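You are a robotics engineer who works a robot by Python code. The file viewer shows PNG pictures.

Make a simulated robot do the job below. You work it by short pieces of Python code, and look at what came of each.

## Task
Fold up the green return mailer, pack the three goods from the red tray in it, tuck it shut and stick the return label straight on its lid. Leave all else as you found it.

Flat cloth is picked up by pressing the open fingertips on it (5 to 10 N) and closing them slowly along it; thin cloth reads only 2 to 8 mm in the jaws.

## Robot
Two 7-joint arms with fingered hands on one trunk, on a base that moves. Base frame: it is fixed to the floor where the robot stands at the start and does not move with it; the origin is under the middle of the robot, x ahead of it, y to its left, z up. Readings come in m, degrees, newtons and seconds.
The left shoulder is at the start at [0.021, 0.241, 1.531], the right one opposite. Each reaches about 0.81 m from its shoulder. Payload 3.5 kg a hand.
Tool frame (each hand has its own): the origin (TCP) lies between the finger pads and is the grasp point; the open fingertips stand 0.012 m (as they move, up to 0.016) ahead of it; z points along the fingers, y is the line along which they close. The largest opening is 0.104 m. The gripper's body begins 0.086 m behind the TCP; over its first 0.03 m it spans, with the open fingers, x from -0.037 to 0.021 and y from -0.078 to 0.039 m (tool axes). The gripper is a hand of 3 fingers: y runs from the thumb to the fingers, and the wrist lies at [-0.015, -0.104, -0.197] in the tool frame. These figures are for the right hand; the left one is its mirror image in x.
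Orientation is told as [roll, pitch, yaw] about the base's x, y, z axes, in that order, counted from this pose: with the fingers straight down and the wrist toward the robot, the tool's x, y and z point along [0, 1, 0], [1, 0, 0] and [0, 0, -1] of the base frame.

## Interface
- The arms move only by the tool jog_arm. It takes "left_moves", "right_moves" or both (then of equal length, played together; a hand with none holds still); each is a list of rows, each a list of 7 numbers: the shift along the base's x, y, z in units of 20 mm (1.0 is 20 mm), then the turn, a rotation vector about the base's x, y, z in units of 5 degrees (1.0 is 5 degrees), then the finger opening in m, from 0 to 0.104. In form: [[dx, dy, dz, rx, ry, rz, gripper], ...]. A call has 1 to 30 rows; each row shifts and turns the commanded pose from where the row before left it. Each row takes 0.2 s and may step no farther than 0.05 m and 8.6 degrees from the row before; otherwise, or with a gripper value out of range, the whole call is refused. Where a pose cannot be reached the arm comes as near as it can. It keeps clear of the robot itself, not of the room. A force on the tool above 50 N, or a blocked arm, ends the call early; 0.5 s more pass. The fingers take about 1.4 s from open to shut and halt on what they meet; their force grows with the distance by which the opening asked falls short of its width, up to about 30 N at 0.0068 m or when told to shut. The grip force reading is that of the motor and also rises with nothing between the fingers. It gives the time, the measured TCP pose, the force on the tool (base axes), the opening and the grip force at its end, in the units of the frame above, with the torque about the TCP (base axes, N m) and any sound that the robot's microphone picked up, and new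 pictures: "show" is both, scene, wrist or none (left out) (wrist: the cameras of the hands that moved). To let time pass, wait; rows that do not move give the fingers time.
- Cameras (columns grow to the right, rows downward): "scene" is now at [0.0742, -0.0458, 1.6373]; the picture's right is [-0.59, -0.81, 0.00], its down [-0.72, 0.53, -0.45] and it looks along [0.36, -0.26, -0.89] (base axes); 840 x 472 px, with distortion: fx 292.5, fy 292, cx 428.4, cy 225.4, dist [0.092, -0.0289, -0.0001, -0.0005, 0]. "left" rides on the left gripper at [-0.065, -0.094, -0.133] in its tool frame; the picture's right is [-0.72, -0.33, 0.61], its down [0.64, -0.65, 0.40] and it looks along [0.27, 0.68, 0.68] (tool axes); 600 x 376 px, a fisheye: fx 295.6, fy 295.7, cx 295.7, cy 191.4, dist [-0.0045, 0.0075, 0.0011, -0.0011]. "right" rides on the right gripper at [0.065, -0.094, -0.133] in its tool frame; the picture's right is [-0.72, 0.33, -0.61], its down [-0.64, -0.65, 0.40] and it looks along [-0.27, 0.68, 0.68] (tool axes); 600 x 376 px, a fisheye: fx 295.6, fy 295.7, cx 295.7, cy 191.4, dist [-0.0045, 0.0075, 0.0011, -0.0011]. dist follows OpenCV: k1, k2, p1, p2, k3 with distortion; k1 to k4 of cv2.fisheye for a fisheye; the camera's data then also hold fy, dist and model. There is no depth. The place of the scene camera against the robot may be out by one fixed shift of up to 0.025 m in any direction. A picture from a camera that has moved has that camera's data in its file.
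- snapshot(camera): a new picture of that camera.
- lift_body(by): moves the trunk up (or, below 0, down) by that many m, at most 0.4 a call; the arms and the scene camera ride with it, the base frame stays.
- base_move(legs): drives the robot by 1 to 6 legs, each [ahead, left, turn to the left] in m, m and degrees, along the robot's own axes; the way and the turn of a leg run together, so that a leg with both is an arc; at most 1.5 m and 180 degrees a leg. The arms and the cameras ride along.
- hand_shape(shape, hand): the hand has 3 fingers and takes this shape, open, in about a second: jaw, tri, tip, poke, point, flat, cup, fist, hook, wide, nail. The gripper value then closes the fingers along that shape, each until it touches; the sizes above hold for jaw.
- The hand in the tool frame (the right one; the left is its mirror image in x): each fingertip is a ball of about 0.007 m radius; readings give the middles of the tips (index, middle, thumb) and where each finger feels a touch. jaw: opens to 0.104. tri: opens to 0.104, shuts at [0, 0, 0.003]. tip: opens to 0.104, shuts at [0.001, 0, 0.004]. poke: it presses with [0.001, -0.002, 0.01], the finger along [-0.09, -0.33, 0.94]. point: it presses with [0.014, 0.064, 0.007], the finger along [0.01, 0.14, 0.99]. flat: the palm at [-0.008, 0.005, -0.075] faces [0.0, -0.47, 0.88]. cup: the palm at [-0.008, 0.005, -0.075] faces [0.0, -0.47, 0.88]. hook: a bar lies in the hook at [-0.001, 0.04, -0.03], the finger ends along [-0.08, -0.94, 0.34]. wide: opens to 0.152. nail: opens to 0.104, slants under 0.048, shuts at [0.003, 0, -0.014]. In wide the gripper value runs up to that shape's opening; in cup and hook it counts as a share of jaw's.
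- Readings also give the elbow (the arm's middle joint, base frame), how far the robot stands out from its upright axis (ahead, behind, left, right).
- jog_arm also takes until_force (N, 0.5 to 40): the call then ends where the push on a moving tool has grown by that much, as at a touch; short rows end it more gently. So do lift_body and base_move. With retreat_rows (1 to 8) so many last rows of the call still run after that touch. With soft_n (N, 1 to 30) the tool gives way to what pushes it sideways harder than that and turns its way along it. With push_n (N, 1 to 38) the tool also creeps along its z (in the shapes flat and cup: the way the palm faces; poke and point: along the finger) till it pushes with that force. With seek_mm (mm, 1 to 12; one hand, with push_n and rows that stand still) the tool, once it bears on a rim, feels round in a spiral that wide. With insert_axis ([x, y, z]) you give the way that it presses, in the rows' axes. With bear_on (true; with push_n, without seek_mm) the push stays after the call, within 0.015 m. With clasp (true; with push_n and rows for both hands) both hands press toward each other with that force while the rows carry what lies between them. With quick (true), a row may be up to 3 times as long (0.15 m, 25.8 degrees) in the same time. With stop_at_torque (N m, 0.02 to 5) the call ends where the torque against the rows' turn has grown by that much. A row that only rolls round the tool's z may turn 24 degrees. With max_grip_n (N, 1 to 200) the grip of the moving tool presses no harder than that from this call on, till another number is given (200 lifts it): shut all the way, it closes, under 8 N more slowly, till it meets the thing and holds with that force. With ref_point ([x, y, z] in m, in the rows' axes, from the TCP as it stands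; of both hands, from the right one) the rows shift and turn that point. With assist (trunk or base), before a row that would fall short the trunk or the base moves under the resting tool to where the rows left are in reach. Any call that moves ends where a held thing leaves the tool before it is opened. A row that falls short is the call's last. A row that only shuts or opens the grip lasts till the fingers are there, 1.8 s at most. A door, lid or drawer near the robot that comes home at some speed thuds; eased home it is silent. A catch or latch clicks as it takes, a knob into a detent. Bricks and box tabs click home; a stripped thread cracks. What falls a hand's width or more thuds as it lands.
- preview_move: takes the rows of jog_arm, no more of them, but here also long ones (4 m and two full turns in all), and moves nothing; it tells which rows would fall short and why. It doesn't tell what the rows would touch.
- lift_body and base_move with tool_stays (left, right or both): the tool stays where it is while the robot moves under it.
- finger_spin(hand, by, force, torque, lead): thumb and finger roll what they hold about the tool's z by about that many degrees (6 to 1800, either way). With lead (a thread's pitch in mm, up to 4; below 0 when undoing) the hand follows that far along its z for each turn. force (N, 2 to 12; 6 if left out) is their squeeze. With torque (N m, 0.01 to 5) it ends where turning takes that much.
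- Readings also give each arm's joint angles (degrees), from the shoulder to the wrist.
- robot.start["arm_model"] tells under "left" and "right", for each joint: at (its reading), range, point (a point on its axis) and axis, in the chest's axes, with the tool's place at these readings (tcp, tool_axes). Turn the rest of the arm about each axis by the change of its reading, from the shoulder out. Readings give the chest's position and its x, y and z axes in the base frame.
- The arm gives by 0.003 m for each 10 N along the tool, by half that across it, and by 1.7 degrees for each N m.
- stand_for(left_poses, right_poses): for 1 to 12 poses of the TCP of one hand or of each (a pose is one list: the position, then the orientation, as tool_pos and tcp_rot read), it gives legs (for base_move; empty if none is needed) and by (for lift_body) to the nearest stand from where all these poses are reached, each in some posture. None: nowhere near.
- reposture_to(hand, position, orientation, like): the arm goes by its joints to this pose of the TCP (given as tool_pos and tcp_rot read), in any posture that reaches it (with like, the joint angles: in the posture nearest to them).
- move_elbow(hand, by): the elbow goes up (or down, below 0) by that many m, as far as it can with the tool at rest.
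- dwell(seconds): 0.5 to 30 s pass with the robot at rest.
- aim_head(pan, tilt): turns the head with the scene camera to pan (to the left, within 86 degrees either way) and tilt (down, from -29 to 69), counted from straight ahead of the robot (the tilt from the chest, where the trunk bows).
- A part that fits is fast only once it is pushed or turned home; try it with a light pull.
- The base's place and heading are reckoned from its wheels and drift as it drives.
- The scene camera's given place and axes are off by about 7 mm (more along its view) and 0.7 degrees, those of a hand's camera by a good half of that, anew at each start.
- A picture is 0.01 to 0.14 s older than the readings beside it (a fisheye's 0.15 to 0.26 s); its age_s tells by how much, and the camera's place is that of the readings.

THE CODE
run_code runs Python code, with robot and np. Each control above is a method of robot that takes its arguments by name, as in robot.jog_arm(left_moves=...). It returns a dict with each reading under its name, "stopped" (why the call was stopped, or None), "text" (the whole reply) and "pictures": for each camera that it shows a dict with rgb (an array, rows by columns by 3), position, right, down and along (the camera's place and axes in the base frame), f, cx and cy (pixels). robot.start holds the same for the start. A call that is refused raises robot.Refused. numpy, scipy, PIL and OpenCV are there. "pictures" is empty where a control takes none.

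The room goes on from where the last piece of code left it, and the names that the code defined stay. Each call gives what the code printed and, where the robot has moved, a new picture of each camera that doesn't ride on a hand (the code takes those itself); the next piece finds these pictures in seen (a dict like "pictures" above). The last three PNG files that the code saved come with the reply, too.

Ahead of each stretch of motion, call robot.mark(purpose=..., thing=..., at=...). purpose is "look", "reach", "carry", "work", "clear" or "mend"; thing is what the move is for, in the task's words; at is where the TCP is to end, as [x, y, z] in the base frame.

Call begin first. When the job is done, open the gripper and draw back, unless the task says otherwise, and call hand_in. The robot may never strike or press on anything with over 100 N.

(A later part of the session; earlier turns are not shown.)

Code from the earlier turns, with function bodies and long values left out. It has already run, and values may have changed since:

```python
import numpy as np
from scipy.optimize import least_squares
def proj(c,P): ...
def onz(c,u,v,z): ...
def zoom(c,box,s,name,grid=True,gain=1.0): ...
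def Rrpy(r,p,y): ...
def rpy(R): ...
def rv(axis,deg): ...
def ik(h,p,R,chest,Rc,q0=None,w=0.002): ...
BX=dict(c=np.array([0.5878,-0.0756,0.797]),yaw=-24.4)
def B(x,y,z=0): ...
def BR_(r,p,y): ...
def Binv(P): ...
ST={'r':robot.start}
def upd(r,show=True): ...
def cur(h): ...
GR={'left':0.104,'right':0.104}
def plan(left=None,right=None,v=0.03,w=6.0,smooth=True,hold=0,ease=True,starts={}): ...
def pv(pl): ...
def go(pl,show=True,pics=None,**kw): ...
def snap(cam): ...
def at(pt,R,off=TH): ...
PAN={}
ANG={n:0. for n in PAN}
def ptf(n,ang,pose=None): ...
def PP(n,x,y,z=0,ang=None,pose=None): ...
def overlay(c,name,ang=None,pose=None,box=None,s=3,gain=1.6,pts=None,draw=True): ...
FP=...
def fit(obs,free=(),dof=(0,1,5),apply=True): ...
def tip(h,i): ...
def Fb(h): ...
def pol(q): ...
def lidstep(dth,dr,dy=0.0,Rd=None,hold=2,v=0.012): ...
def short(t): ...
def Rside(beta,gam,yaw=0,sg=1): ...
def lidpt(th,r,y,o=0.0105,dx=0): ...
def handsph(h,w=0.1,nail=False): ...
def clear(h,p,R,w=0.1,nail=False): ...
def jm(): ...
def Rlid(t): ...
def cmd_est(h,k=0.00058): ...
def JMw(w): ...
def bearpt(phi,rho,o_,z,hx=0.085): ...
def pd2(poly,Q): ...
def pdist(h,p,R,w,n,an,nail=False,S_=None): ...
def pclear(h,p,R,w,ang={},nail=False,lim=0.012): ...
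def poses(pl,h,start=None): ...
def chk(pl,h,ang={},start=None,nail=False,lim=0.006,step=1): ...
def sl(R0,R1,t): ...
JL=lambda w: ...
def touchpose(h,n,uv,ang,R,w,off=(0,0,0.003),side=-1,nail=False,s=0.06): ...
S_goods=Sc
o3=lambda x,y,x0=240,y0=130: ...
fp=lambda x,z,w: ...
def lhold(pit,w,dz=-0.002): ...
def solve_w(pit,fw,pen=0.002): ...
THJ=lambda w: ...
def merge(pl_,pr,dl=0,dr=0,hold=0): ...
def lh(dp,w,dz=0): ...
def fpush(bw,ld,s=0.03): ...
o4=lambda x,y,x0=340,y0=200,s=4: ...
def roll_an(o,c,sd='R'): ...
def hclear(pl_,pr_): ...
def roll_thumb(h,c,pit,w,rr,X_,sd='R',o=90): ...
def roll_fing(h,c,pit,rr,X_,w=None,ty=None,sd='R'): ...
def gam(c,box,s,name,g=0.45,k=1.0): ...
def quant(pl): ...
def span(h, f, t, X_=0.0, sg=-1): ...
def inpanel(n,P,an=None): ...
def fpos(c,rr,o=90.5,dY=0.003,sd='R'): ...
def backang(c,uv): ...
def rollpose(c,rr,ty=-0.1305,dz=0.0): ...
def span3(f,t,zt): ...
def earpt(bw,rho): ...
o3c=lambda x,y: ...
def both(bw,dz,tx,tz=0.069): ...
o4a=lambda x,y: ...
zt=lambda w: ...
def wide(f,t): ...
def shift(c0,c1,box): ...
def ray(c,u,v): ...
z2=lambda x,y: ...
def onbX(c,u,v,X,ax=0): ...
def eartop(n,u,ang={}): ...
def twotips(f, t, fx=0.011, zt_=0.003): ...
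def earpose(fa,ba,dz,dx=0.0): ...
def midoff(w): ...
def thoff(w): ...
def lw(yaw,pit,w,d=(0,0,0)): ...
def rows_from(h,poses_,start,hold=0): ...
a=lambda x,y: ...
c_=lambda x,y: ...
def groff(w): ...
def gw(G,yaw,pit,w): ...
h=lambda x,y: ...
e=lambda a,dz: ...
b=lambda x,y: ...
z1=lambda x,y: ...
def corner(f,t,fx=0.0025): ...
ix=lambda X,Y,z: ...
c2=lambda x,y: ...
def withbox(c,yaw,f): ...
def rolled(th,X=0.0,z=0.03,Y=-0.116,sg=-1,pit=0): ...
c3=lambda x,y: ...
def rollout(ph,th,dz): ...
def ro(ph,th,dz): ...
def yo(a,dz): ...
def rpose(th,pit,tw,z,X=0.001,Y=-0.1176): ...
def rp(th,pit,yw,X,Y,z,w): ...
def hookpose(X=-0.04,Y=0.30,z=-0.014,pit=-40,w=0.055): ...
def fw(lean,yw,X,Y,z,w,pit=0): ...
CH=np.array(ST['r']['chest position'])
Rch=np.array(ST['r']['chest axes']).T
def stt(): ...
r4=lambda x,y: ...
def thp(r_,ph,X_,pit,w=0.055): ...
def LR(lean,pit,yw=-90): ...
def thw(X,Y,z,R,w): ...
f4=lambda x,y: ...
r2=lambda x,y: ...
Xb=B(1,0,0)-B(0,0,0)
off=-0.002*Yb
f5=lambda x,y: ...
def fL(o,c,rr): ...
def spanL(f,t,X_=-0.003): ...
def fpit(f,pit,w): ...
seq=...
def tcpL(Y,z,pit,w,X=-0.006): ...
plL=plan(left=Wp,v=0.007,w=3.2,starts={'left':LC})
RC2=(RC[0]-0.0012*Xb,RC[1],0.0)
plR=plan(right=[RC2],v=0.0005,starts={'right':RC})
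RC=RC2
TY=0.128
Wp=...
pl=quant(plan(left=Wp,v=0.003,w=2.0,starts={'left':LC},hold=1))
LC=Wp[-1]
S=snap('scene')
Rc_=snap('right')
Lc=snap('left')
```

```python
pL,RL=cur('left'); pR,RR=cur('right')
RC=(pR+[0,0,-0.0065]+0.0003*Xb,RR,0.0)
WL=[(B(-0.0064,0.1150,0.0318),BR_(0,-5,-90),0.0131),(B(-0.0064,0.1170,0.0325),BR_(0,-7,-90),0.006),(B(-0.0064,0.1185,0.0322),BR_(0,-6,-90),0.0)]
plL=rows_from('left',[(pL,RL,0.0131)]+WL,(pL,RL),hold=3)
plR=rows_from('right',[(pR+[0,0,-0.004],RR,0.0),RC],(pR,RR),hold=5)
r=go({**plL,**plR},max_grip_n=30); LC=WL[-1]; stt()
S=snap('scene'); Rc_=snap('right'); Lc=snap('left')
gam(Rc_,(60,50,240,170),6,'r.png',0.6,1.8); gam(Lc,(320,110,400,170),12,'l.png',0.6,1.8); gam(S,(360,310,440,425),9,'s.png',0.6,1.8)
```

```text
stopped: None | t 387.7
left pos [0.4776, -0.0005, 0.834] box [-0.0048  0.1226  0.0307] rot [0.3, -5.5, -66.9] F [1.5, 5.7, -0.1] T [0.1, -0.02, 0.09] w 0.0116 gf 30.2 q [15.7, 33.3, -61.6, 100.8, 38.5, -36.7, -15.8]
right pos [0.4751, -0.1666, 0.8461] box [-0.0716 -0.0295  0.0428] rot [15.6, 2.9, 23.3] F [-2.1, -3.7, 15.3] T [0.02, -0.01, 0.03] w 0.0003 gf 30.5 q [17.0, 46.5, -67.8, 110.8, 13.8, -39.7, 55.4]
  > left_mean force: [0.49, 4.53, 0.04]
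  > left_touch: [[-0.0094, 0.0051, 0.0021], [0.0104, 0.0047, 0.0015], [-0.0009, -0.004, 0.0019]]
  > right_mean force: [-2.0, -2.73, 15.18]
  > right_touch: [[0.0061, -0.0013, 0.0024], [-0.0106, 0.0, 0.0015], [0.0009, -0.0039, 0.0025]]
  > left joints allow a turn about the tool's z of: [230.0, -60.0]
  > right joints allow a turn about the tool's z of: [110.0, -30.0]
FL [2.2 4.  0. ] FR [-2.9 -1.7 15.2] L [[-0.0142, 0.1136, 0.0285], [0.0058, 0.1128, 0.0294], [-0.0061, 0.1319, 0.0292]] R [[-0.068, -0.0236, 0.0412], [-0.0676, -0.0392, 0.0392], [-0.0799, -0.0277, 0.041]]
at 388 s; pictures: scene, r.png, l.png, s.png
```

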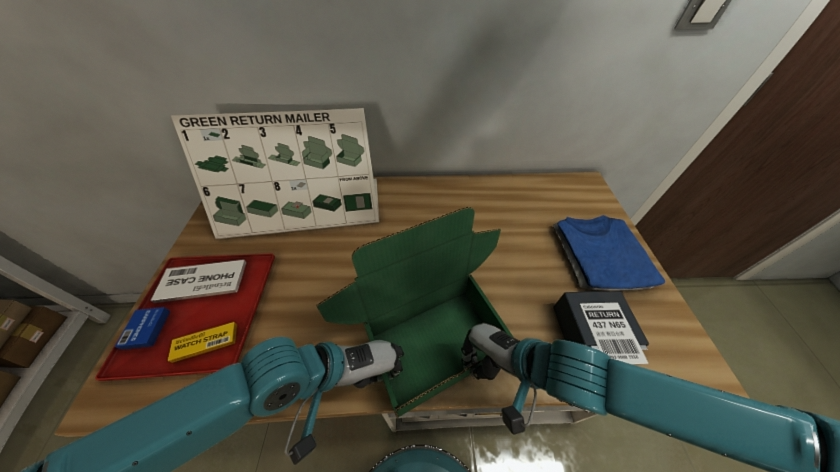

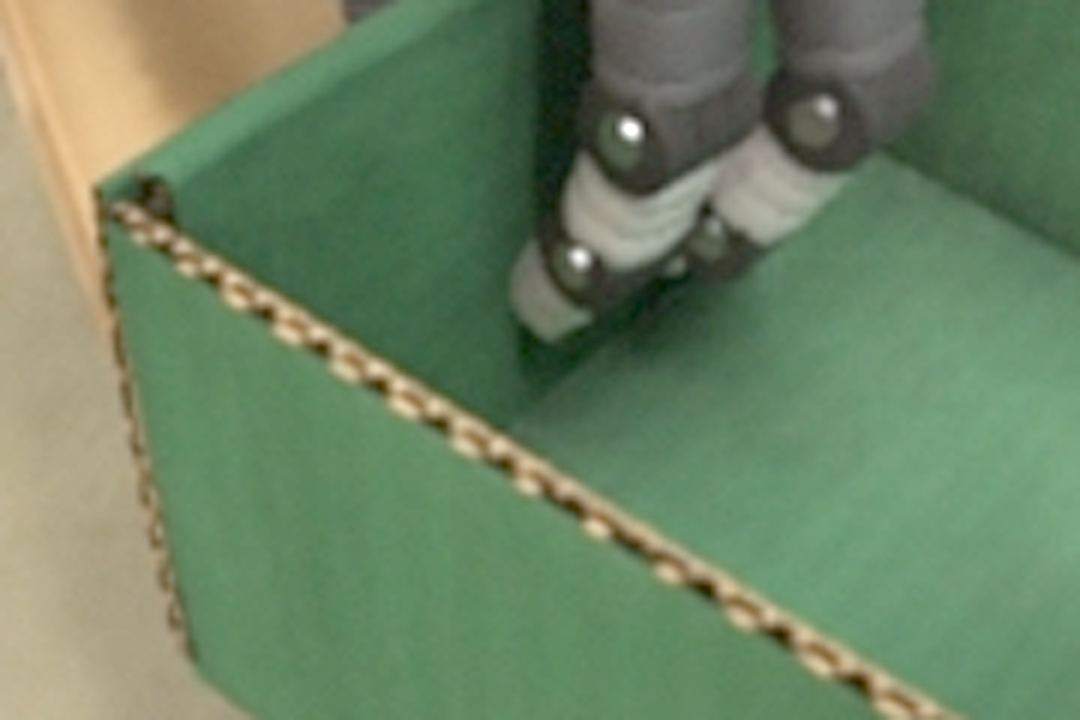

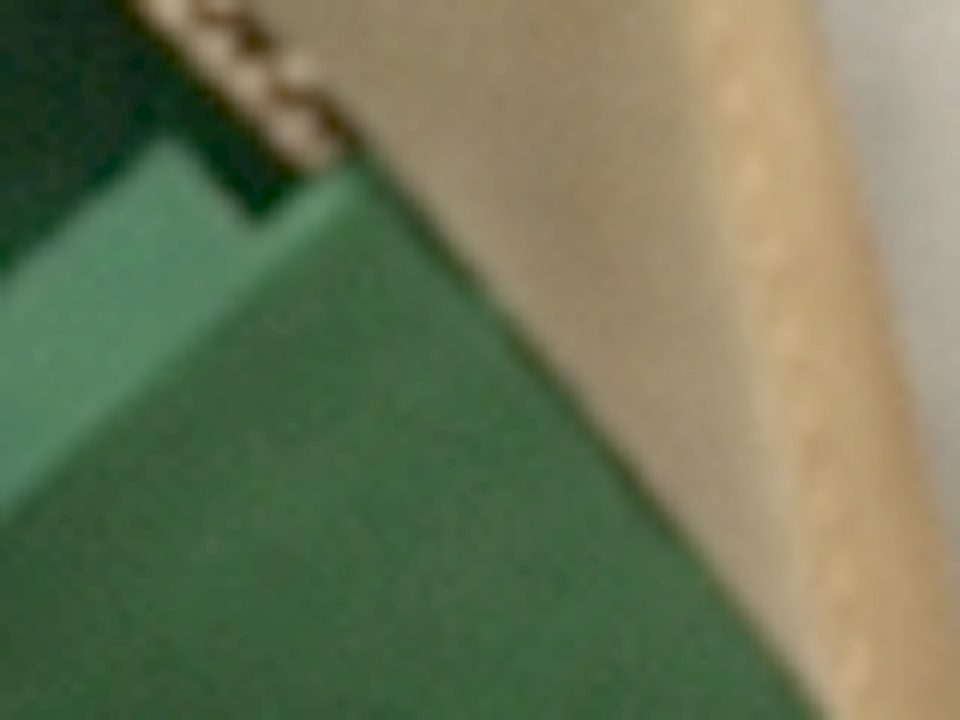

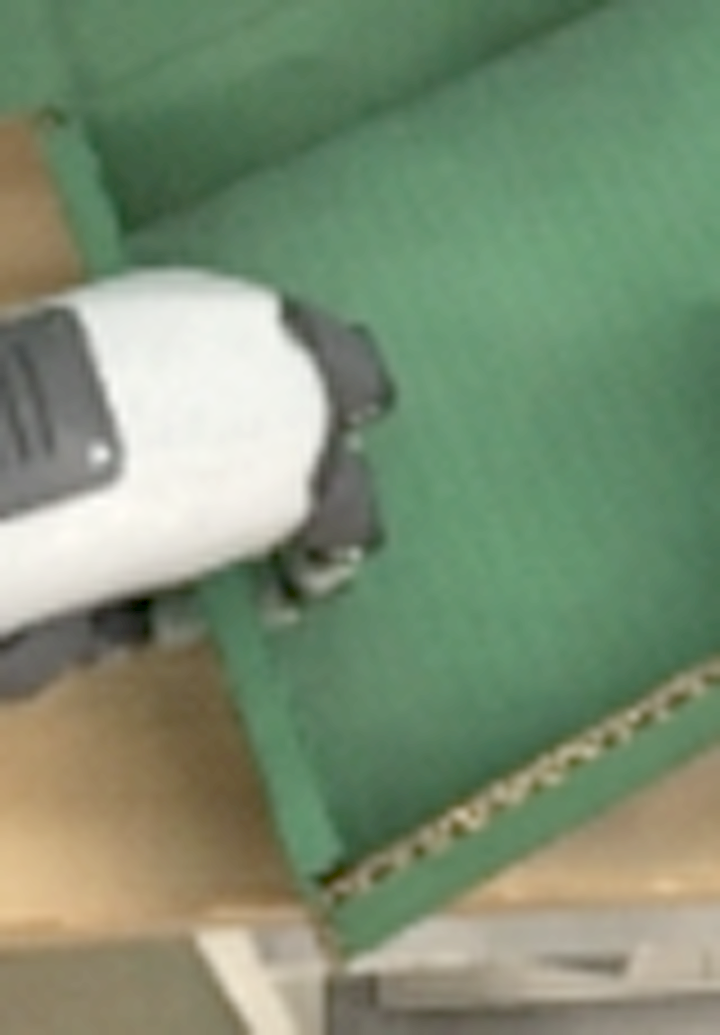

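```python
WL=[(B(-0.0055,0.1205,0.028),BR_(0,-2,-90),0.0),(B(-0.005,0.1215,0.023),BR_(0,3,-90),0.0),(B(-0.005,0.1215,0.018),BR_(0,7,-90),0.0),(B(-0.005,0.1215,0.014),BR_(0,10,-90),0.0)]
robot.mark(purpose='work',thing='tabs of the left inner wall',at=[float(x) for x in B(-0.005,0.1215,0.026)])
r=go(rows_from('left',WL,LC,hold=2)); LC=WL[-1]; stt()
S=snap('scene'); Rc_=snap('right'); Lc=snap('left')
gam(Rc_,(60,50,240,170),6,'r.png',0.6,1.8); gam(Lc,(0,0,600,376),2,'l.png',0.6,1.4)
```

```text
stopped: None | t 389.0
left pos [0.4781, -0.003, 0.8297] box [-0.0054  0.1201  0.0264] rot [0.3, 9.4, -67.3] F [-4.1, 4.2, 29.9] T [-0.01, 0.05, 0.03] w 0.0122 gf 29.2 q [20.7, 25.6, -63.0, 98.6, 32.1, -57.4, -9.1]
right pos [0.475, -0.1666, 0.8462] box [-0.0717 -0.0295  0.0429] rot [15.5, 2.8, 23.2] F [-0.1, -2.9, 14.2] T [0.01, 0.02, -0.01] w 0.0003 gf 29.9 q [17.1, 46.4, -67.8, 110.6, 13.8, -39.5, 55.4]
  > left_mean force: [-4.53, 5.15, 28.84]
  > left_touch: [[-0.0063, 0.0045, 0.0016], [0.0101, 0.0031, 0.0011], [-0.0004, -0.0063, 0.0013]]
  > right_mean force: [0.38, -2.12, 14.04]
  > right_touch: [[0.0062, -0.0004, 0.003], [-0.0109, 0.0004, 0.0022], [0.0009, -0.003, 0.0025]]
  > left joints allow a turn about the tool's z of: [130.0, -80.0]
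  > heard: click, click
FL [-2.2  6.5 28.8] FR [-0.5 -2.1 14. ] L [[-0.0113, 0.1131, 0.0239], [0.0053, 0.1128, 0.025], [-0.0053, 0.1305, 0.0262]] R [[-0.0681, -0.0236, 0.0412], [-0.0677, -0.0392, 0.0393], [-0.08, -0.0277, 0.0411]]
at 389 s; pictures: scene, r.png, l.png
```

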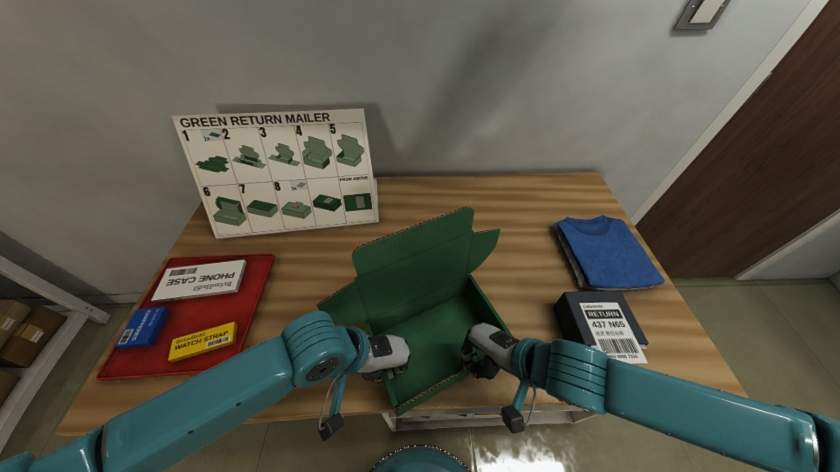

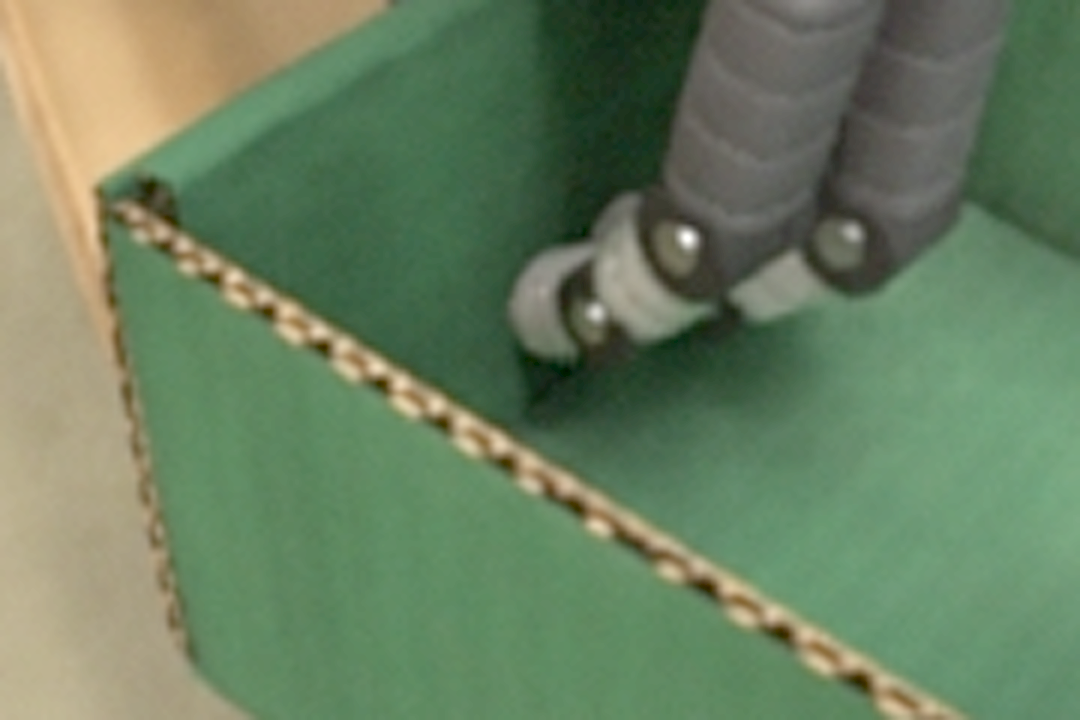

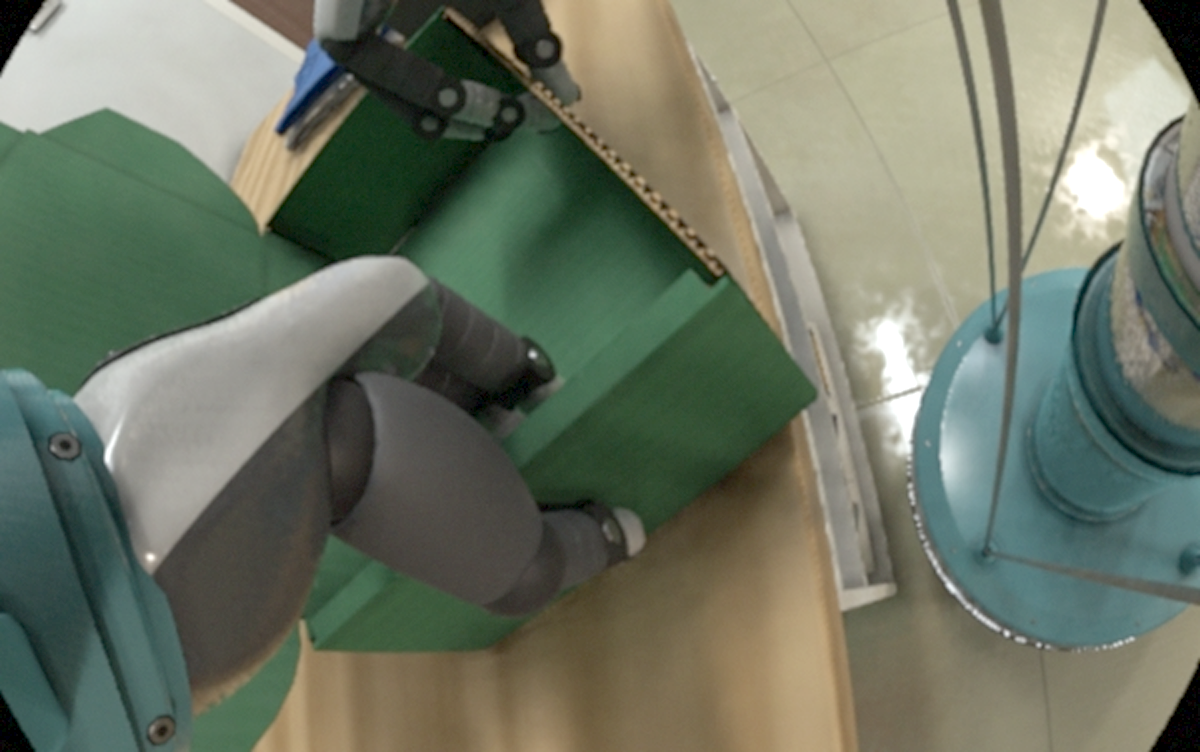

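```python
ANG.update(topL=88,inL=92,topR=88,inR=92,outL=90,outR=90,feL=90,beL=90)
print(PAN['flL']['poly'][:,:2].round(4).tolist(),PAN['lid']['poly'][:,:2].tolist(),PAN['tuck']['poly'][:,:2].round(4).tolist(),PAN['back']['poly'][:,:2].tolist())
S=snap('scene'); zoom(S,(90,245,280,390),6,'s.png',gain=1.2)
zoom(S_goods,(50,235,270,390),5,'g.png',gain=1.2)
print(S['position'],S_goods['position'],S_goods['along'],S['along'])
Lc=snap('left'); gam(Lc,(0,30,220,180),5,'l.png',0.55,1.4)
```

```text
[[0.157, 0.111], [0.16, 0.127], [0.17, 0.142], [0.19, 0.16], [0.22, 0.178], [0.275, 0.178], [0.299, 0.111]] [[0.155, -0.111], [0.155, 0.111], [0.305, 0.111], [0.305, -0.111]] [[0.305, -0.105], [0.305, 0.105], [0.358, 0.105], [0.371, 0.1], [0.376, 0.087], [0.376, -0.087], [0.371, -0.1], [0.358, -0.105]] [[0.0785, -0.119], [0.0785, 0.119], [0.155, 0.119], [0.155, -0.119]]
[ 0.3243 -0.0682  1.4459] [ 0.3381 -0.0688  1.3862] [ 0.6403 -0.054  -0.7662] [ 0.6409 -0.0544 -0.7657]
at 389 s; pictures: s.png, g.png, l.png
```

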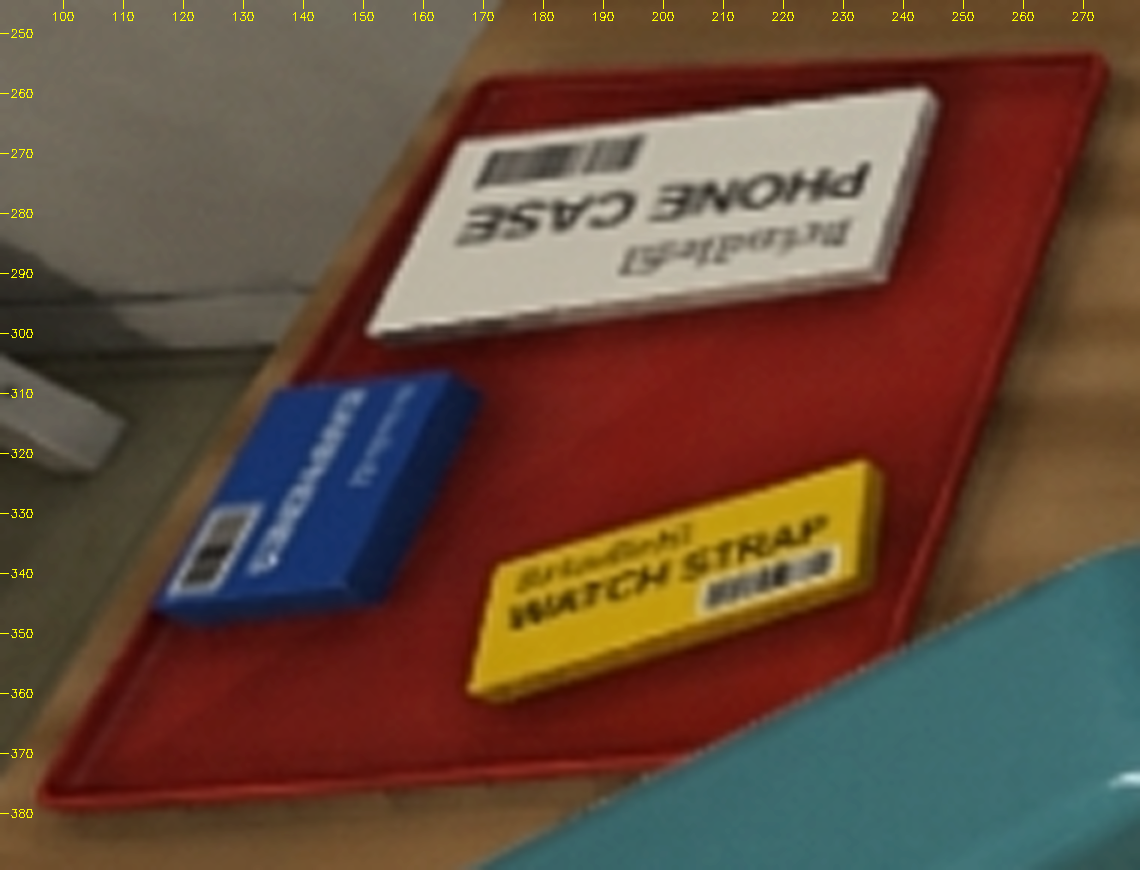

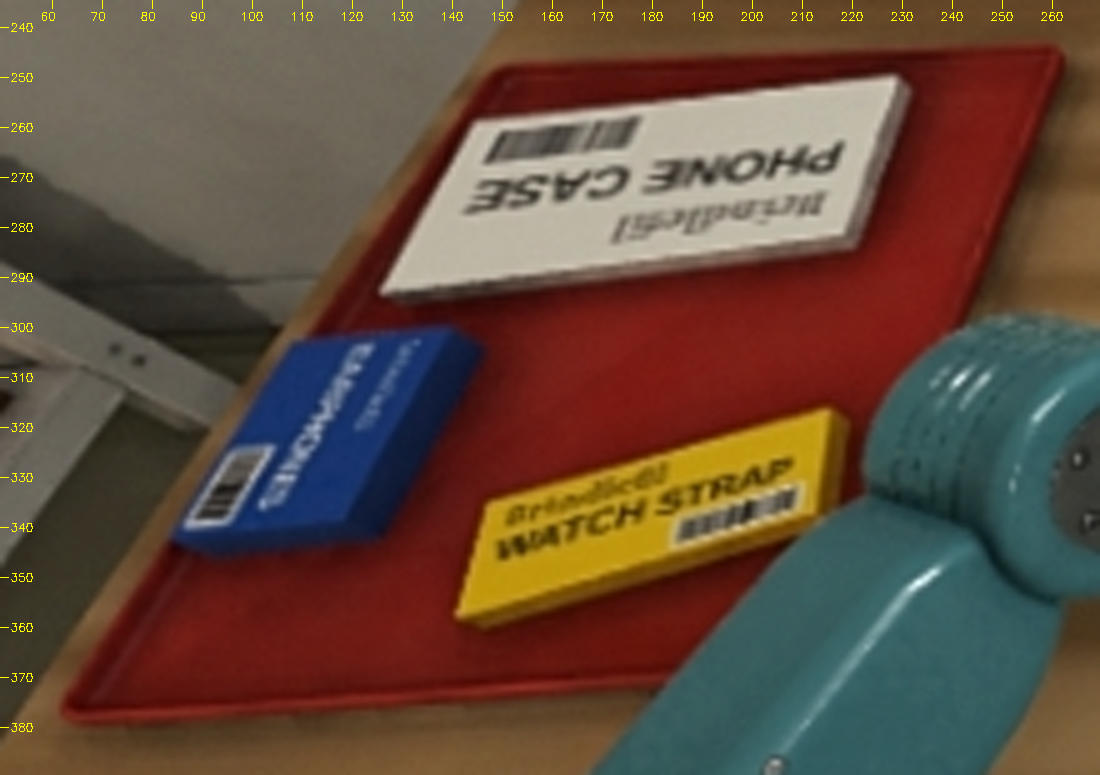

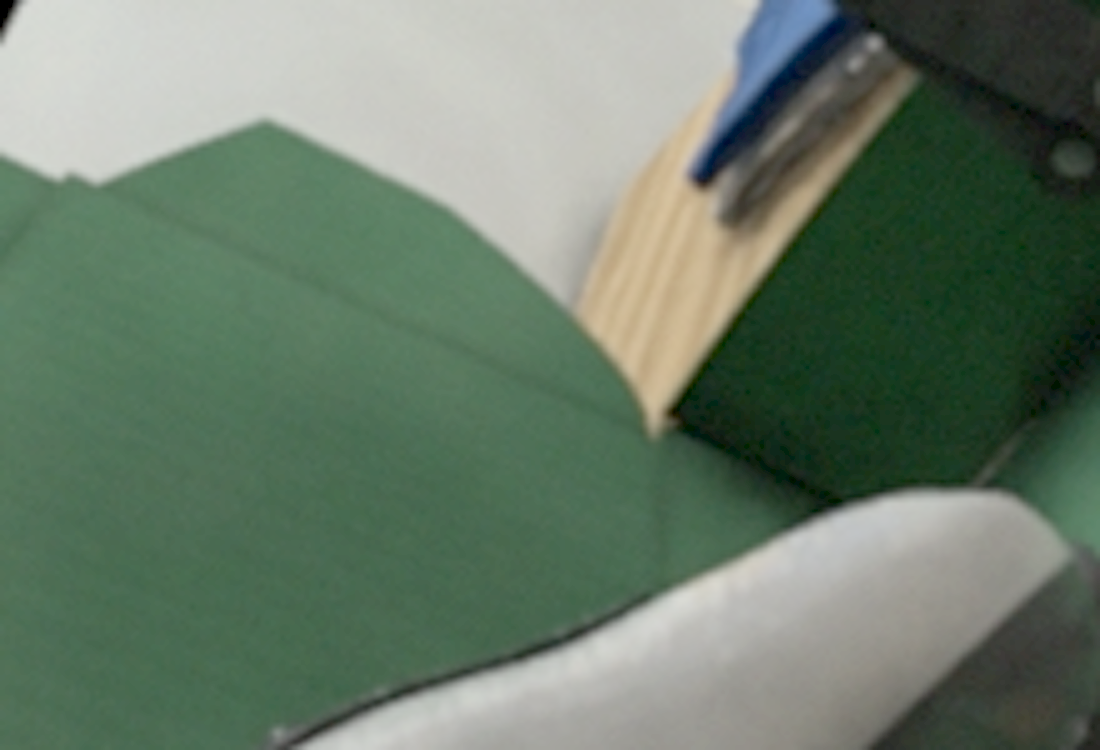

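```python
s6=lambda x,y:(x/6+90-0.5,y/6+245-0.5); g5=lambda x,y:(x/5+50-0.5,y/5+235-0.5)
# corner code: (sx: far=+1, sy: left=+1, top=1)
GO={'case':[(S,s6,{(1,1,1):(458,140),(1,-1,1):(925,87),(-1,-1,1):(875,268),(-1,1,1):(366,333),(-1,-1,0):(886,281),(1,-1,0):(938,102),(-1,1,0):(385,343)}),(S_goods,g5,{(1,1,1):(471,120),(1,-1,1):(896,76),(-1,-1,1):(841,238),(-1,1,1):(379,291),(-1,-1,0):(857,249),(1,-1,0):(910,90),(-1,1,0):(399,303)})],
'ear':[(S,s6,{(1,1,1):(273,389),(1,-1,1):(451,370),(-1,-1,1):(338,583),(-1,1,1):(153,607),(1,-1,0):(483,398),(-1,-1,0):(386,603),(-1,1,0):(200,626)}),(S_goods,g5,{(1,1,1):(295,341),(1,-1,1):(451,325),(-1,-1,1):(338,521),(-1,1,1):(170,541),(1,-1,0):(486,349),(-1,-1,0):(385,537),(-1,1,0):(215,557)})],
'strap':[(S,s6,{(1,1,1):(494,563),(1,-1,1):(866,459),(-1,-1,1):(856,580),(-1,1,1):(467,690),(1,-1,0):(883,475),(-1,-1,0):(874,597),(-1,1,0):(492,703)}),(S_goods,g5,{(1,1,1):(484,501),(1,-1,1):(831,407),(-1,1,1):(455,618),(1,-1,0):(850,424),(-1,1,0):(482,630)})]}
def gpt(p,k,z0=0.804): return np.array([p[0],p[1],z0])+rv([0,0,1],p[2])@np.array([k[0]*p[3]/2,k[1]*p[4]/2,k[2]*p[5]])
G={}
for n,ob in GO.items():
    f=lambda p:np.concatenate([proj(cam,gpt(p,k))[0]-fn(*uv) for cam,fn,d in ob for k,uv in d.items()])
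    s_=least_squares(f,[0.65,0.42,0,0.08,0.1,0.02],x_scale=[.01,.01,1,.01,.01,.01]); G[n]=s_.x; print(n,np.round(s_.x,4),'rms',round(np.sqrt((s_.fun**2).mean()),2))
for uv in [(478,80),(1103,55),(42,800)]: print(np.round(onz(S,*s6(*uv),0.815),3))
f5=lambda x,y:(x/5-0.5,y/5+30-0.5)
# flap outline on the lid plane
Rp,t=ptf('lid',ANG)
for uv in [(655,440),(632,385),(585,325),(520,262),(447,207),(268,120),(103,186),(72,176),(63,182)]:
    o_,d_=Lc['position'],ray(Lc,*f5(*uv)); d_=np.ravel(d_[1] if isinstance(d_,tuple) else d_); s=((t-o_)@Rp[:,2])/(d_@Rp[:,2]); print(uv,np.round((o_+s*d_-t)@Rp,4))
```

```text
case [0.7217 0.4286 4.5647 0.0817 0.1656 0.0111] rms 0.36
ear [0.6135 0.4894 2.5368 0.0744 0.0536 0.0199] rms 0.36
strap [ 0.5752  0.3627 13.8852  0.0423  0.1082  0.0141] rms 0.35
[0.785 0.522 0.815]
[0.781 0.285 0.815]
[0.521 0.521 0.815]
(655, 440) [ 0.156  -0.1075  0.    ]
(632, 385) [ 0.1624 -0.1275 -0.    ]
(585, 325) [ 0.1764 -0.1461  0.    ]
(520, 262) [ 0.1965 -0.1627 -0.    ]
(447, 207) [ 0.2195 -0.1735 -0.    ]
(268, 120) [ 0.2723 -0.1744 -0.    ]
(103, 186) [ 0.296  -0.1111  0.    ]
(72, 176) [ 0.3033 -0.1096  0.    ]
(63, 182) [ 0.304  -0.1059 -0.    ]
at 389 s; pictures: none, as the robot has not moved
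```

```python
GR_=dict(GR)
Rc_=snap('right')
pose,an=fit([(Lc,'FL',*r2(819,398)),(Lc,'ofL',*r2(727,277)),(Lc,'obL',*r2(313,650)),(Lc,'ftR',53.1,53.5),(Lc,'fwR',*r2(447,12)),(Lc,'obR',*r2(268,226)),(S,'ftL',317,305),(S,'ftR',499.5,229.5)],free=['front','back'],dof=(0,1,5))
PAN['flL']['poly']=np.array([[0.1565,0.11,0],[0.1624,0.1285,0],[0.1764,0.147,0],[0.1965,0.164,0],[0.2195,0.1755,0],[0.273,0.176,0],[0.297,0.11,0]]); PAN['flR']['poly']=PAN['flL']['poly']*[1,-1,1]
PAN['flL']['pt']=np.array([0,0.11,0]); PAN['flR']['pt']=np.array([0,-0.11,0])
FP['ftL']=('flL',0.274,0.177); FP['ftR']=('flR',0.274,-0.177)
pL,RL=cur('left'); pR,RR=cur('right')
CT=np.array([0.585,-0.02,0.8033]); YT=0.0
def rigid(p,R,f):
    Q=rv([0,0,1],(YT-BX['yaw'])*f); return (BX['c']+(CT-BX['c'])*f+Q@(p-BX['c']),Q@R,0.0)
WL=[(pL+[0,0,-0.001],RL,0.0)]+[rigid(pL+[0,0,-0.001],RL,f) for f in (0.33,0.66,1)]
WR=[(pR+[0,0,-0.001],RR,0.0)]+[rigid(pR+[0,0,-0.001],RR,f) for f in (0.33,0.66,1)]
plM=plan(left=WL,right=WR,v=[0.006,0.012,0.012,0.012],w=3,starts={'left':LC,'right':RC}); pv(plM)
def clap(h,yw,up=10): 
    sg=1 if h=='left' else -1; Xb=B(1,0,0)-B(0,0,0); return rv([0,0,1],yw*sg)@rv(Xb,-sg*(90-up))@BR_(0,0,0)
def flappath(h):
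    sd='L' if h=='left' else 'R'; sg=1 if h=='left' else -1; out=[]
    for ps,d_,yw,w in [(0,0.055,-25,0.05),(25,0.053,-20,0.055),(55,0.05,-12,0.06),(85,0.047,-4,0.057),(112,0.044,0,None),(137,0.041,3,None),(158,0.039,4,None),(174,0.038,3,None)]:
        an={**ANG,'fl'+sd:ps}; Rp,t=ptf('fl'+sd,an); th=t+Rp@np.array([0.155+0.08,sg*(0.11+d_),-0.0025-0.0075]); R=clap(h,yw)
        if w is None:
            Rl,tl=ptf('lid',an); w=max(0,(((th-tl)@Rl)[2]+0.0095)/abs(R[:,1]@Rl[:,2])-0.014)
        out.append((ps,(at(th,R,THJ(w)),R,w)))
    return out
def test():
    fp=flappath('left')
    for ps,(p,R,w) in fp:
        q,e_,er,pts=ik('left',p,R,CH,Rch,ST['r']['left_joint angles'])
        print(ps,np.round(Binv(p),3),round(w,3),np.round(q),round(e_,3),pclear('left',p,R,w,{'flL':ps},lim=0.005),hclear((p,R,w),WR[-1]))
    return fp
fp=withbox(CT,YT,test)
```

```text
pose [ 0.0034  0.0014  0.      0.      0.     -0.1355] {'front': np.float64(90.2), 'back': np.float64(88.7)}
res [[-0.4, -3.0], [1.4, 0.9], [-0.7, -0.1], [-1.9, -0.6], [-1.9, -1.8], [-3.7, 0.3], [-0.3, -0.4], [0.8, -0.0]]
{'c': array([ 0.5323, -0.109 ,  0.8033]), 'yaw': np.float64(22.700387825782432)}
15 rows: every row is in reach
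left fingertips at the last pose, as now bent (base frame): [[0.569, 0.092, 0.826], [0.585, 0.091, 0.827], [0.575, 0.109, 0.828]]
right fingertips at the last pose, as now bent (base frame): [[0.512, -0.045, 0.843], [0.513, -0.062, 0.84], [0.501, -0.05, 0.843]]
0 [0.124 0.153 0.156] 0.05 [ 50.  19. -46.  11. 138. -79. -39.] 0.023 {'flL': (-0.0005, 40)} 0.234
25 [0.104 0.152 0.157] 0.055 [ 47.  18. -29.  11. 125. -81. -40.] 0.009 {'flL': (-0.0005, 40)} 0.22
55 [0.085 0.141 0.158] 0.06 [ 28.  16.  -0.  41. 103. -75. -26.] 0.0 {'flL': (-0.0005, 40)} 0.197
85 [0.074 0.124 0.159] 0.057 [ 16.  14.   1.  61. 102. -63. -18.] 0.0 {'flL': (-0.0005, 40)} 0.172
112 [0.067 0.105 0.159] 0.04 [ 10.  12.   1.  70. 100. -57. -15.] 0.0 {'lid': (-0.0003, 50), 'flL': (-0.0005, 40)} 0.154
137 [0.071 0.09  0.158] 0.031 [  9.  10.   0.  72.  98. -52. -14.] 0.0 {'lid': (-0.0002, 50), 'flL': (-0.0005, 40)} 0.146
158 [0.077 0.081 0.158] 0.02 [  9.   9.  -1.  72.  98. -50. -14.] 0.0 {'lid': (-0.0001, 50), 'flL': (-0.0005, 40)} 0.145
174 [0.082 0.076 0.157] 0.009 [ 11.   8.  -1.  70.  98. -51. -15.] 0.0 {'lid': (-0.0002, 50), 'flL': (-0.0005, 40)} 0.148
at 389 s; pictures: scene
```

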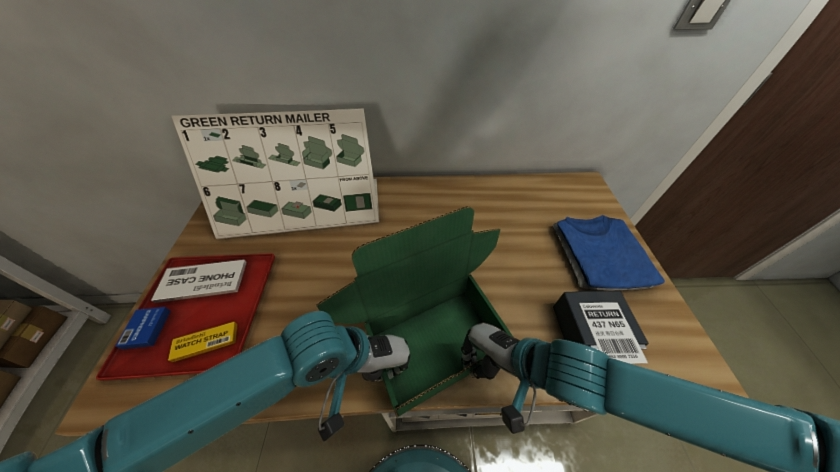

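```python
def flappath(h,up=24,seq_=((0,0.055,-14,0.05),(25,0.053,-12,0.055),(55,0.05,-8,0.06),(85,0.047,-3,0.057),(112,0.044,0,None),(137,0.041,3,None),(158,0.039,4,None),(174,0.038,3,None)),s0=0.08):
    sd='L' if h=='left' else 'R'; sg=1 if h=='left' else -1; out=[]
    for ps,d_,yw,w in seq_:
        an={**ANG,'fl'+sd:ps}; Rp,t=ptf('fl'+sd,an); th=t+Rp@np.array([0.155+s0,sg*(0.11+d_),-0.0025-0.0075]); R=clap(h,yw,up)
        if w is None:
            Rl,tl=ptf('lid',an); w=max(0,(((th-tl)@Rl)[2]+0.0095)/abs(R[:,1]@Rl[:,2])-0.014)
        out.append((ps,(at(th,R,THJ(w)),R,w)))
    return out
def ikp(h,p,R,q0=None):
    q,e_,er,pts=ik(h,p,R,CH,Rch,ST['r'][h+'_joint angles'] if q0 is None else q0); return np.round(q).astype(int).tolist(),round(e_,3)
for CT in (np.array([0.555,-0.035,0.8033]),np.array([0.565,-0.045,0.8033])):
    def test():
        for h in ('left','right'):
            for ps,(p,R,w) in flappath(h)[::2]:
                print(h,ps,np.round(Binv(p),3),round(w,3),ikp(h,p,R),pclear(h,p,R,w,{'fl'+h[0].upper():ps},lim=0.005))
        print('place',ikp('left',B(0,0,0.008),BR_(0,0,0)),'hold',ikp('left',B(-0.08,0.03,0.045),rv(B(1,0,0)-B(0,0,0),-15)@BR_(0,0,0)))
    withbox(CT,0.0,test)
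print('case',ikp('left',np.array([0.7217,0.4286,0.812]),Rrpy(0,0,4.6)),ikp('left',np.array([0.7217,0.41,0.812]),Rrpy(8,-6,4.6)))
```

```text
left 0 [0.126 0.159 0.157] 0.05 ([27, 20, -8, 53, 96, -68, -20], np.float64(0.0)) {'flL': (-0.0014, 38)}
left 55 [0.086 0.144 0.159] 0.06 ([13, 27, -14, 76, 101, -52, -11], np.float64(0.0)) {'flL': (-0.0005, 40)}
left 112 [0.067 0.105 0.159] 0.04 ([3, 23, -13, 90, 88, -41, 2], np.float64(0.0)) {'lid': (-0.0002, 50), 'flL': (-0.0005, 40)}
left 158 [0.077 0.081 0.158] 0.02 ([3, 21, -17, 92, 80, -34, 9], np.float64(0.0)) {'lid': (-0.0, 50), 'flL': (-0.0005, 40)}
right 0 [ 0.126 -0.159  0.157] 0.05 ([26, 19, -10, 57, 95, -64, -18], np.float64(0.0)) {'flR': (-0.0014, 38)}
right 55 [ 0.086 -0.144  0.159] 0.06 ([13, 26, -18, 78, 99, -48, -8], np.float64(0.0)) {'flR': (-0.0005, 40)}
right 112 [ 0.067 -0.105  0.159] 0.04 ([34, 47, -74, 91, 35, 7, 89], np.float64(0.0)) {'lid': (-0.0002, 50), 'flR': (-0.0005, 40)}
right 158 [ 0.077 -0.081  0.158] 0.02 ([25, 41, -61, 92, 38, -1, 79], np.float64(0.0)) {'lid': (-0.0, 50), 'flR': (-0.0005, 40)}
place ([8, 3, -49, 84, -24, -63, 57], np.float64(0.0)) hold ([-19, 3, -29, 110, -15, -51, 36], np.float64(0.0))
left 0 [0.126 0.159 0.157] 0.05 ([30, 18, -8, 50, 95, -68, -21], np.float64(0.0)) {'flL': (-0.0014, 38)}
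left 55 [0.086 0.144 0.159] 0.06 ([14, 22, -10, 74, 95, -55, -10], np.float64(0.0)) {'flL': (-0.0005, 40)}
left 112 [0.067 0.105 0.159] 0.04 ([5, 22, -14, 88, 87, -40, 2], np.float64(0.0)) {'lid': (-0.0002, 50), 'flL': (-0.0005, 40)}
left 158 [0.077 0.081 0.158] 0.02 ([5, 19, -18, 90, 79, -33, 10], np.float64(0.0)) {'lid': (-0.0, 50), 'flL': (-0.0005, 40)}
right 0 [ 0.126 -0.159  0.157] 0.05 ([29, 18, -9, 52, 95, -66, -20], np.float64(0.0)) {'flR': (-0.0014, 38)}
right 55 [ 0.086 -0.144  0.159] 0.06 ([15, 26, -18, 75, 101, -49, -10], np.float64(0.0)) {'flR': (-0.0005, 40)}
right 112 [ 0.067 -0.105  0.159] 0.04 ([37, 48, -77, 89, 33, 10, 93], np.float64(0.0)) {'lid': (-0.0002, 50), 'flR': (-0.0005, 40)}
right 158 [ 0.077 -0.081  0.158] 0.02 ([29, 42, -65, 90, 38, 2, 82], np.float64(0.0)) {'lid': (-0.0, 50), 'flR': (-0.0005, 40)}
place ([11, 1, -50, 81, -23, -63, 58], np.float64(0.0)) hold ([-16, 3, -30, 108, -16, -52, 38], np.float64(0.0))
case ([46, 27, -25, 12, 73, -26, -44], np.float64(0.001)) ([32, 33, -35, 43, 32, -21, 10], np.float64(0.0))
at 389 s; pictures: none, as the robot has not moved
```

```python
CT=np.array([0.555,-0.01,0.8033]); YT=0.0
WL=[(pL+[0,0,-0.001],RL,0.0)]+[rigid(pL+[0,0,-0.001],RL,f) for f in (0.33,0.66,1)]
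WR=[(pR+[0,0,-0.001],RR,0.0)]+[rigid(pR+[0,0,-0.001],RR,f) for f in (0.33,0.66,1)]
WR[-1]=(WR[-1][0],WR[-1][1],0.0)
plM=plan(left=WL,right=WR,v=[0.006,0.012,0.012,0.012],w=3,starts={'left':LC,'right':RC}); pv(plM)
def leftall():
    fp=[x[1] for x in flappath('left')]
    return [WL[-1],(B(-0.005,0.125,0.10),BR_(0,-5,-88),0.04),(B(0.03,0.235,0.15),clap('left',-30,50),0.05),(B(0.125,0.215,0.165),clap('left',-14,24),0.05)]+fp[::2]+[(B(0.04,0.17,0.17),clap('left',0,30),0.09),(np.array([0.70,0.40,0.92]),Rrpy(0,0,4.6),0.1),(np.array([0.7217,0.42,0.812]),Rrpy(3,0,4.6),0.1),(np.array([0.68,0.38,0.92]),Rrpy(3,0,4.6),0.08),(B(-0.08,0.13,0.12),BR_(0,0,0),0.08),(B(0,0,0.1),BR_(0,0,0),0.08),(B(0,0,0.008),BR_(0,0,0),0.08),(B(0,0,0.1),BR_(0,0,0),0.08),(B(-0.082,0.03,0.1),rv(B(1,0,0)-B(0,0,0),-15)@BR_(0,0,0),0.04),(B(-0.082,0.03,0.045),rv(B(1,0,0)-B(0,0,0),-15)@BR_(0,0,0),0.04)]
WW=withbox(CT,YT,leftall)
rw=rows_from('left',WW,cur('left'))
away=rows_from('right',[WR[-1]]*7+[(np.array([0.5,-0.3,0.98]),Rrpy(40,0,0),0.04)]*(len(WW)-7),cur('right'))
print(len(WW)); print(robot.preview_move(**rw,**away)['text'])
```

```text
14 rows: every row is in reach
left fingertips at the last pose, as now bent (base frame): [[0.539, 0.102, 0.826], [0.555, 0.101, 0.827], [0.545, 0.119, 0.828]]
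right fingertips at the last pose, as now bent (base frame): [[0.482, -0.035, 0.843], [0.483, -0.052, 0.84], [0.471, -0.04, 0.843]]
18
left hand would fall short: row 11 (row 11: the arm is stretched; short by 0.008 m and 0.0 degrees; another posture of the arm reaches the last pose; with assist the robot looks for a place from which the rows are in reach)
left fingertips at the last pose, as now bent (base frame): [[0.479, 0.016, 0.836], [0.48, 0.031, 0.833], [0.462, 0.021, 0.834]]
right fingertips at the last pose, as now bent (base frame): [[0.501, -0.295, 0.975], [0.502, -0.309, 0.966], [0.49, -0.3, 0.973]]
at 389 s; pictures: scene
```

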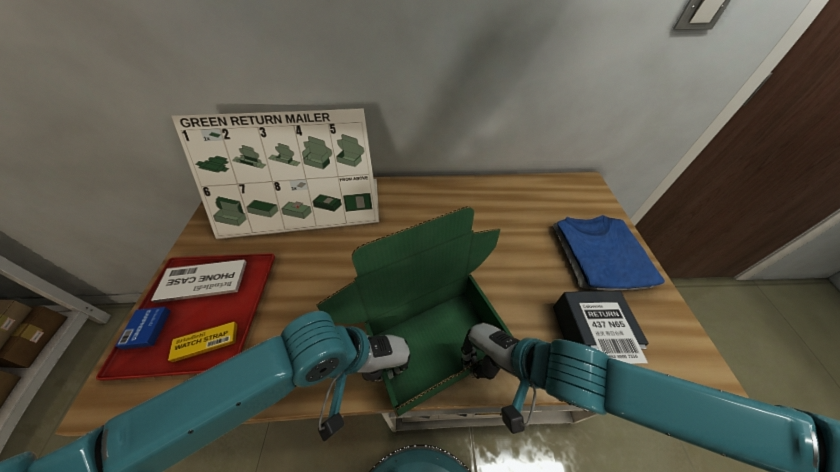

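```python
robot.mark(purpose='carry',thing='green return mailer',at=[float(x) for x in WR[-1][0]])
r=go(plM); LC=WL[-1]; RC=WR[-1]
BX['c']=CT.copy(); BX['yaw']=YT; stt()
S=snap('scene'); Rc_=snap('right'); Lc=snap('left')
overlay(S,'s.png',box=(270,190,530,410),s=4,gain=1.6); overlay(Rc_,'r.png',s=2,gain=1.5); overlay(Lc,'l.png',s=2,gain=1.8)
```

```text
stopped: None | t 392.3
left pos [0.545, 0.1064, 0.8315] box [0.0949 0.1938 0.0282] rot [0.4, 8.9, -89.9] F [-1.2, -0.3, 5.6] T [-0.05, 0.02, -0.01] w 0.0108 gf 30.0 q [33.7, 36.1, -64.1, 84.6, 70.1, -55.1, -56.7]
right pos [0.4794, -0.0429, 0.8461] box [-0.0233  0.0813  0.0428] rot [15.5, 2.4, 0.5] F [-0.4, -2.3, 4.0] T [0.01, -0.02, -0.06] w 0.0002 gf 30.2 q [7.2, 17.2, -62.1, 103.8, -14.5, -63.9, 74.2]
  > left_touch: [[-0.0034, 0.0038, 0.0016], [0.0095, 0.0044, 0.0026], [0.0012, -0.0048, 0.0015]]
  > right_touch: [[0.0057, -0.0006, 0.0031], [-0.0112, 0.0001, 0.0018], [0.0005, -0.0028, 0.0023]]
  > left joints allow a turn about the tool's z of: [140.0, -130.0]
  > right joints allow a turn about the tool's z of: [40.0, -350.0]
FL [-1.2 -0.3  5.6] FR [-0.4 -2.3  4. ] L [[-0.0131, 0.1087, 0.0249], [-0.0003, 0.1077, 0.0255], [-0.0091, 0.1262, 0.0284]] R [[-0.0719, -0.0259, 0.041], [-0.0723, -0.0438, 0.0385], [-0.0842, -0.0326, 0.0417]]
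at 392 s; pictures: scene, s.png, r.png, l.png
```

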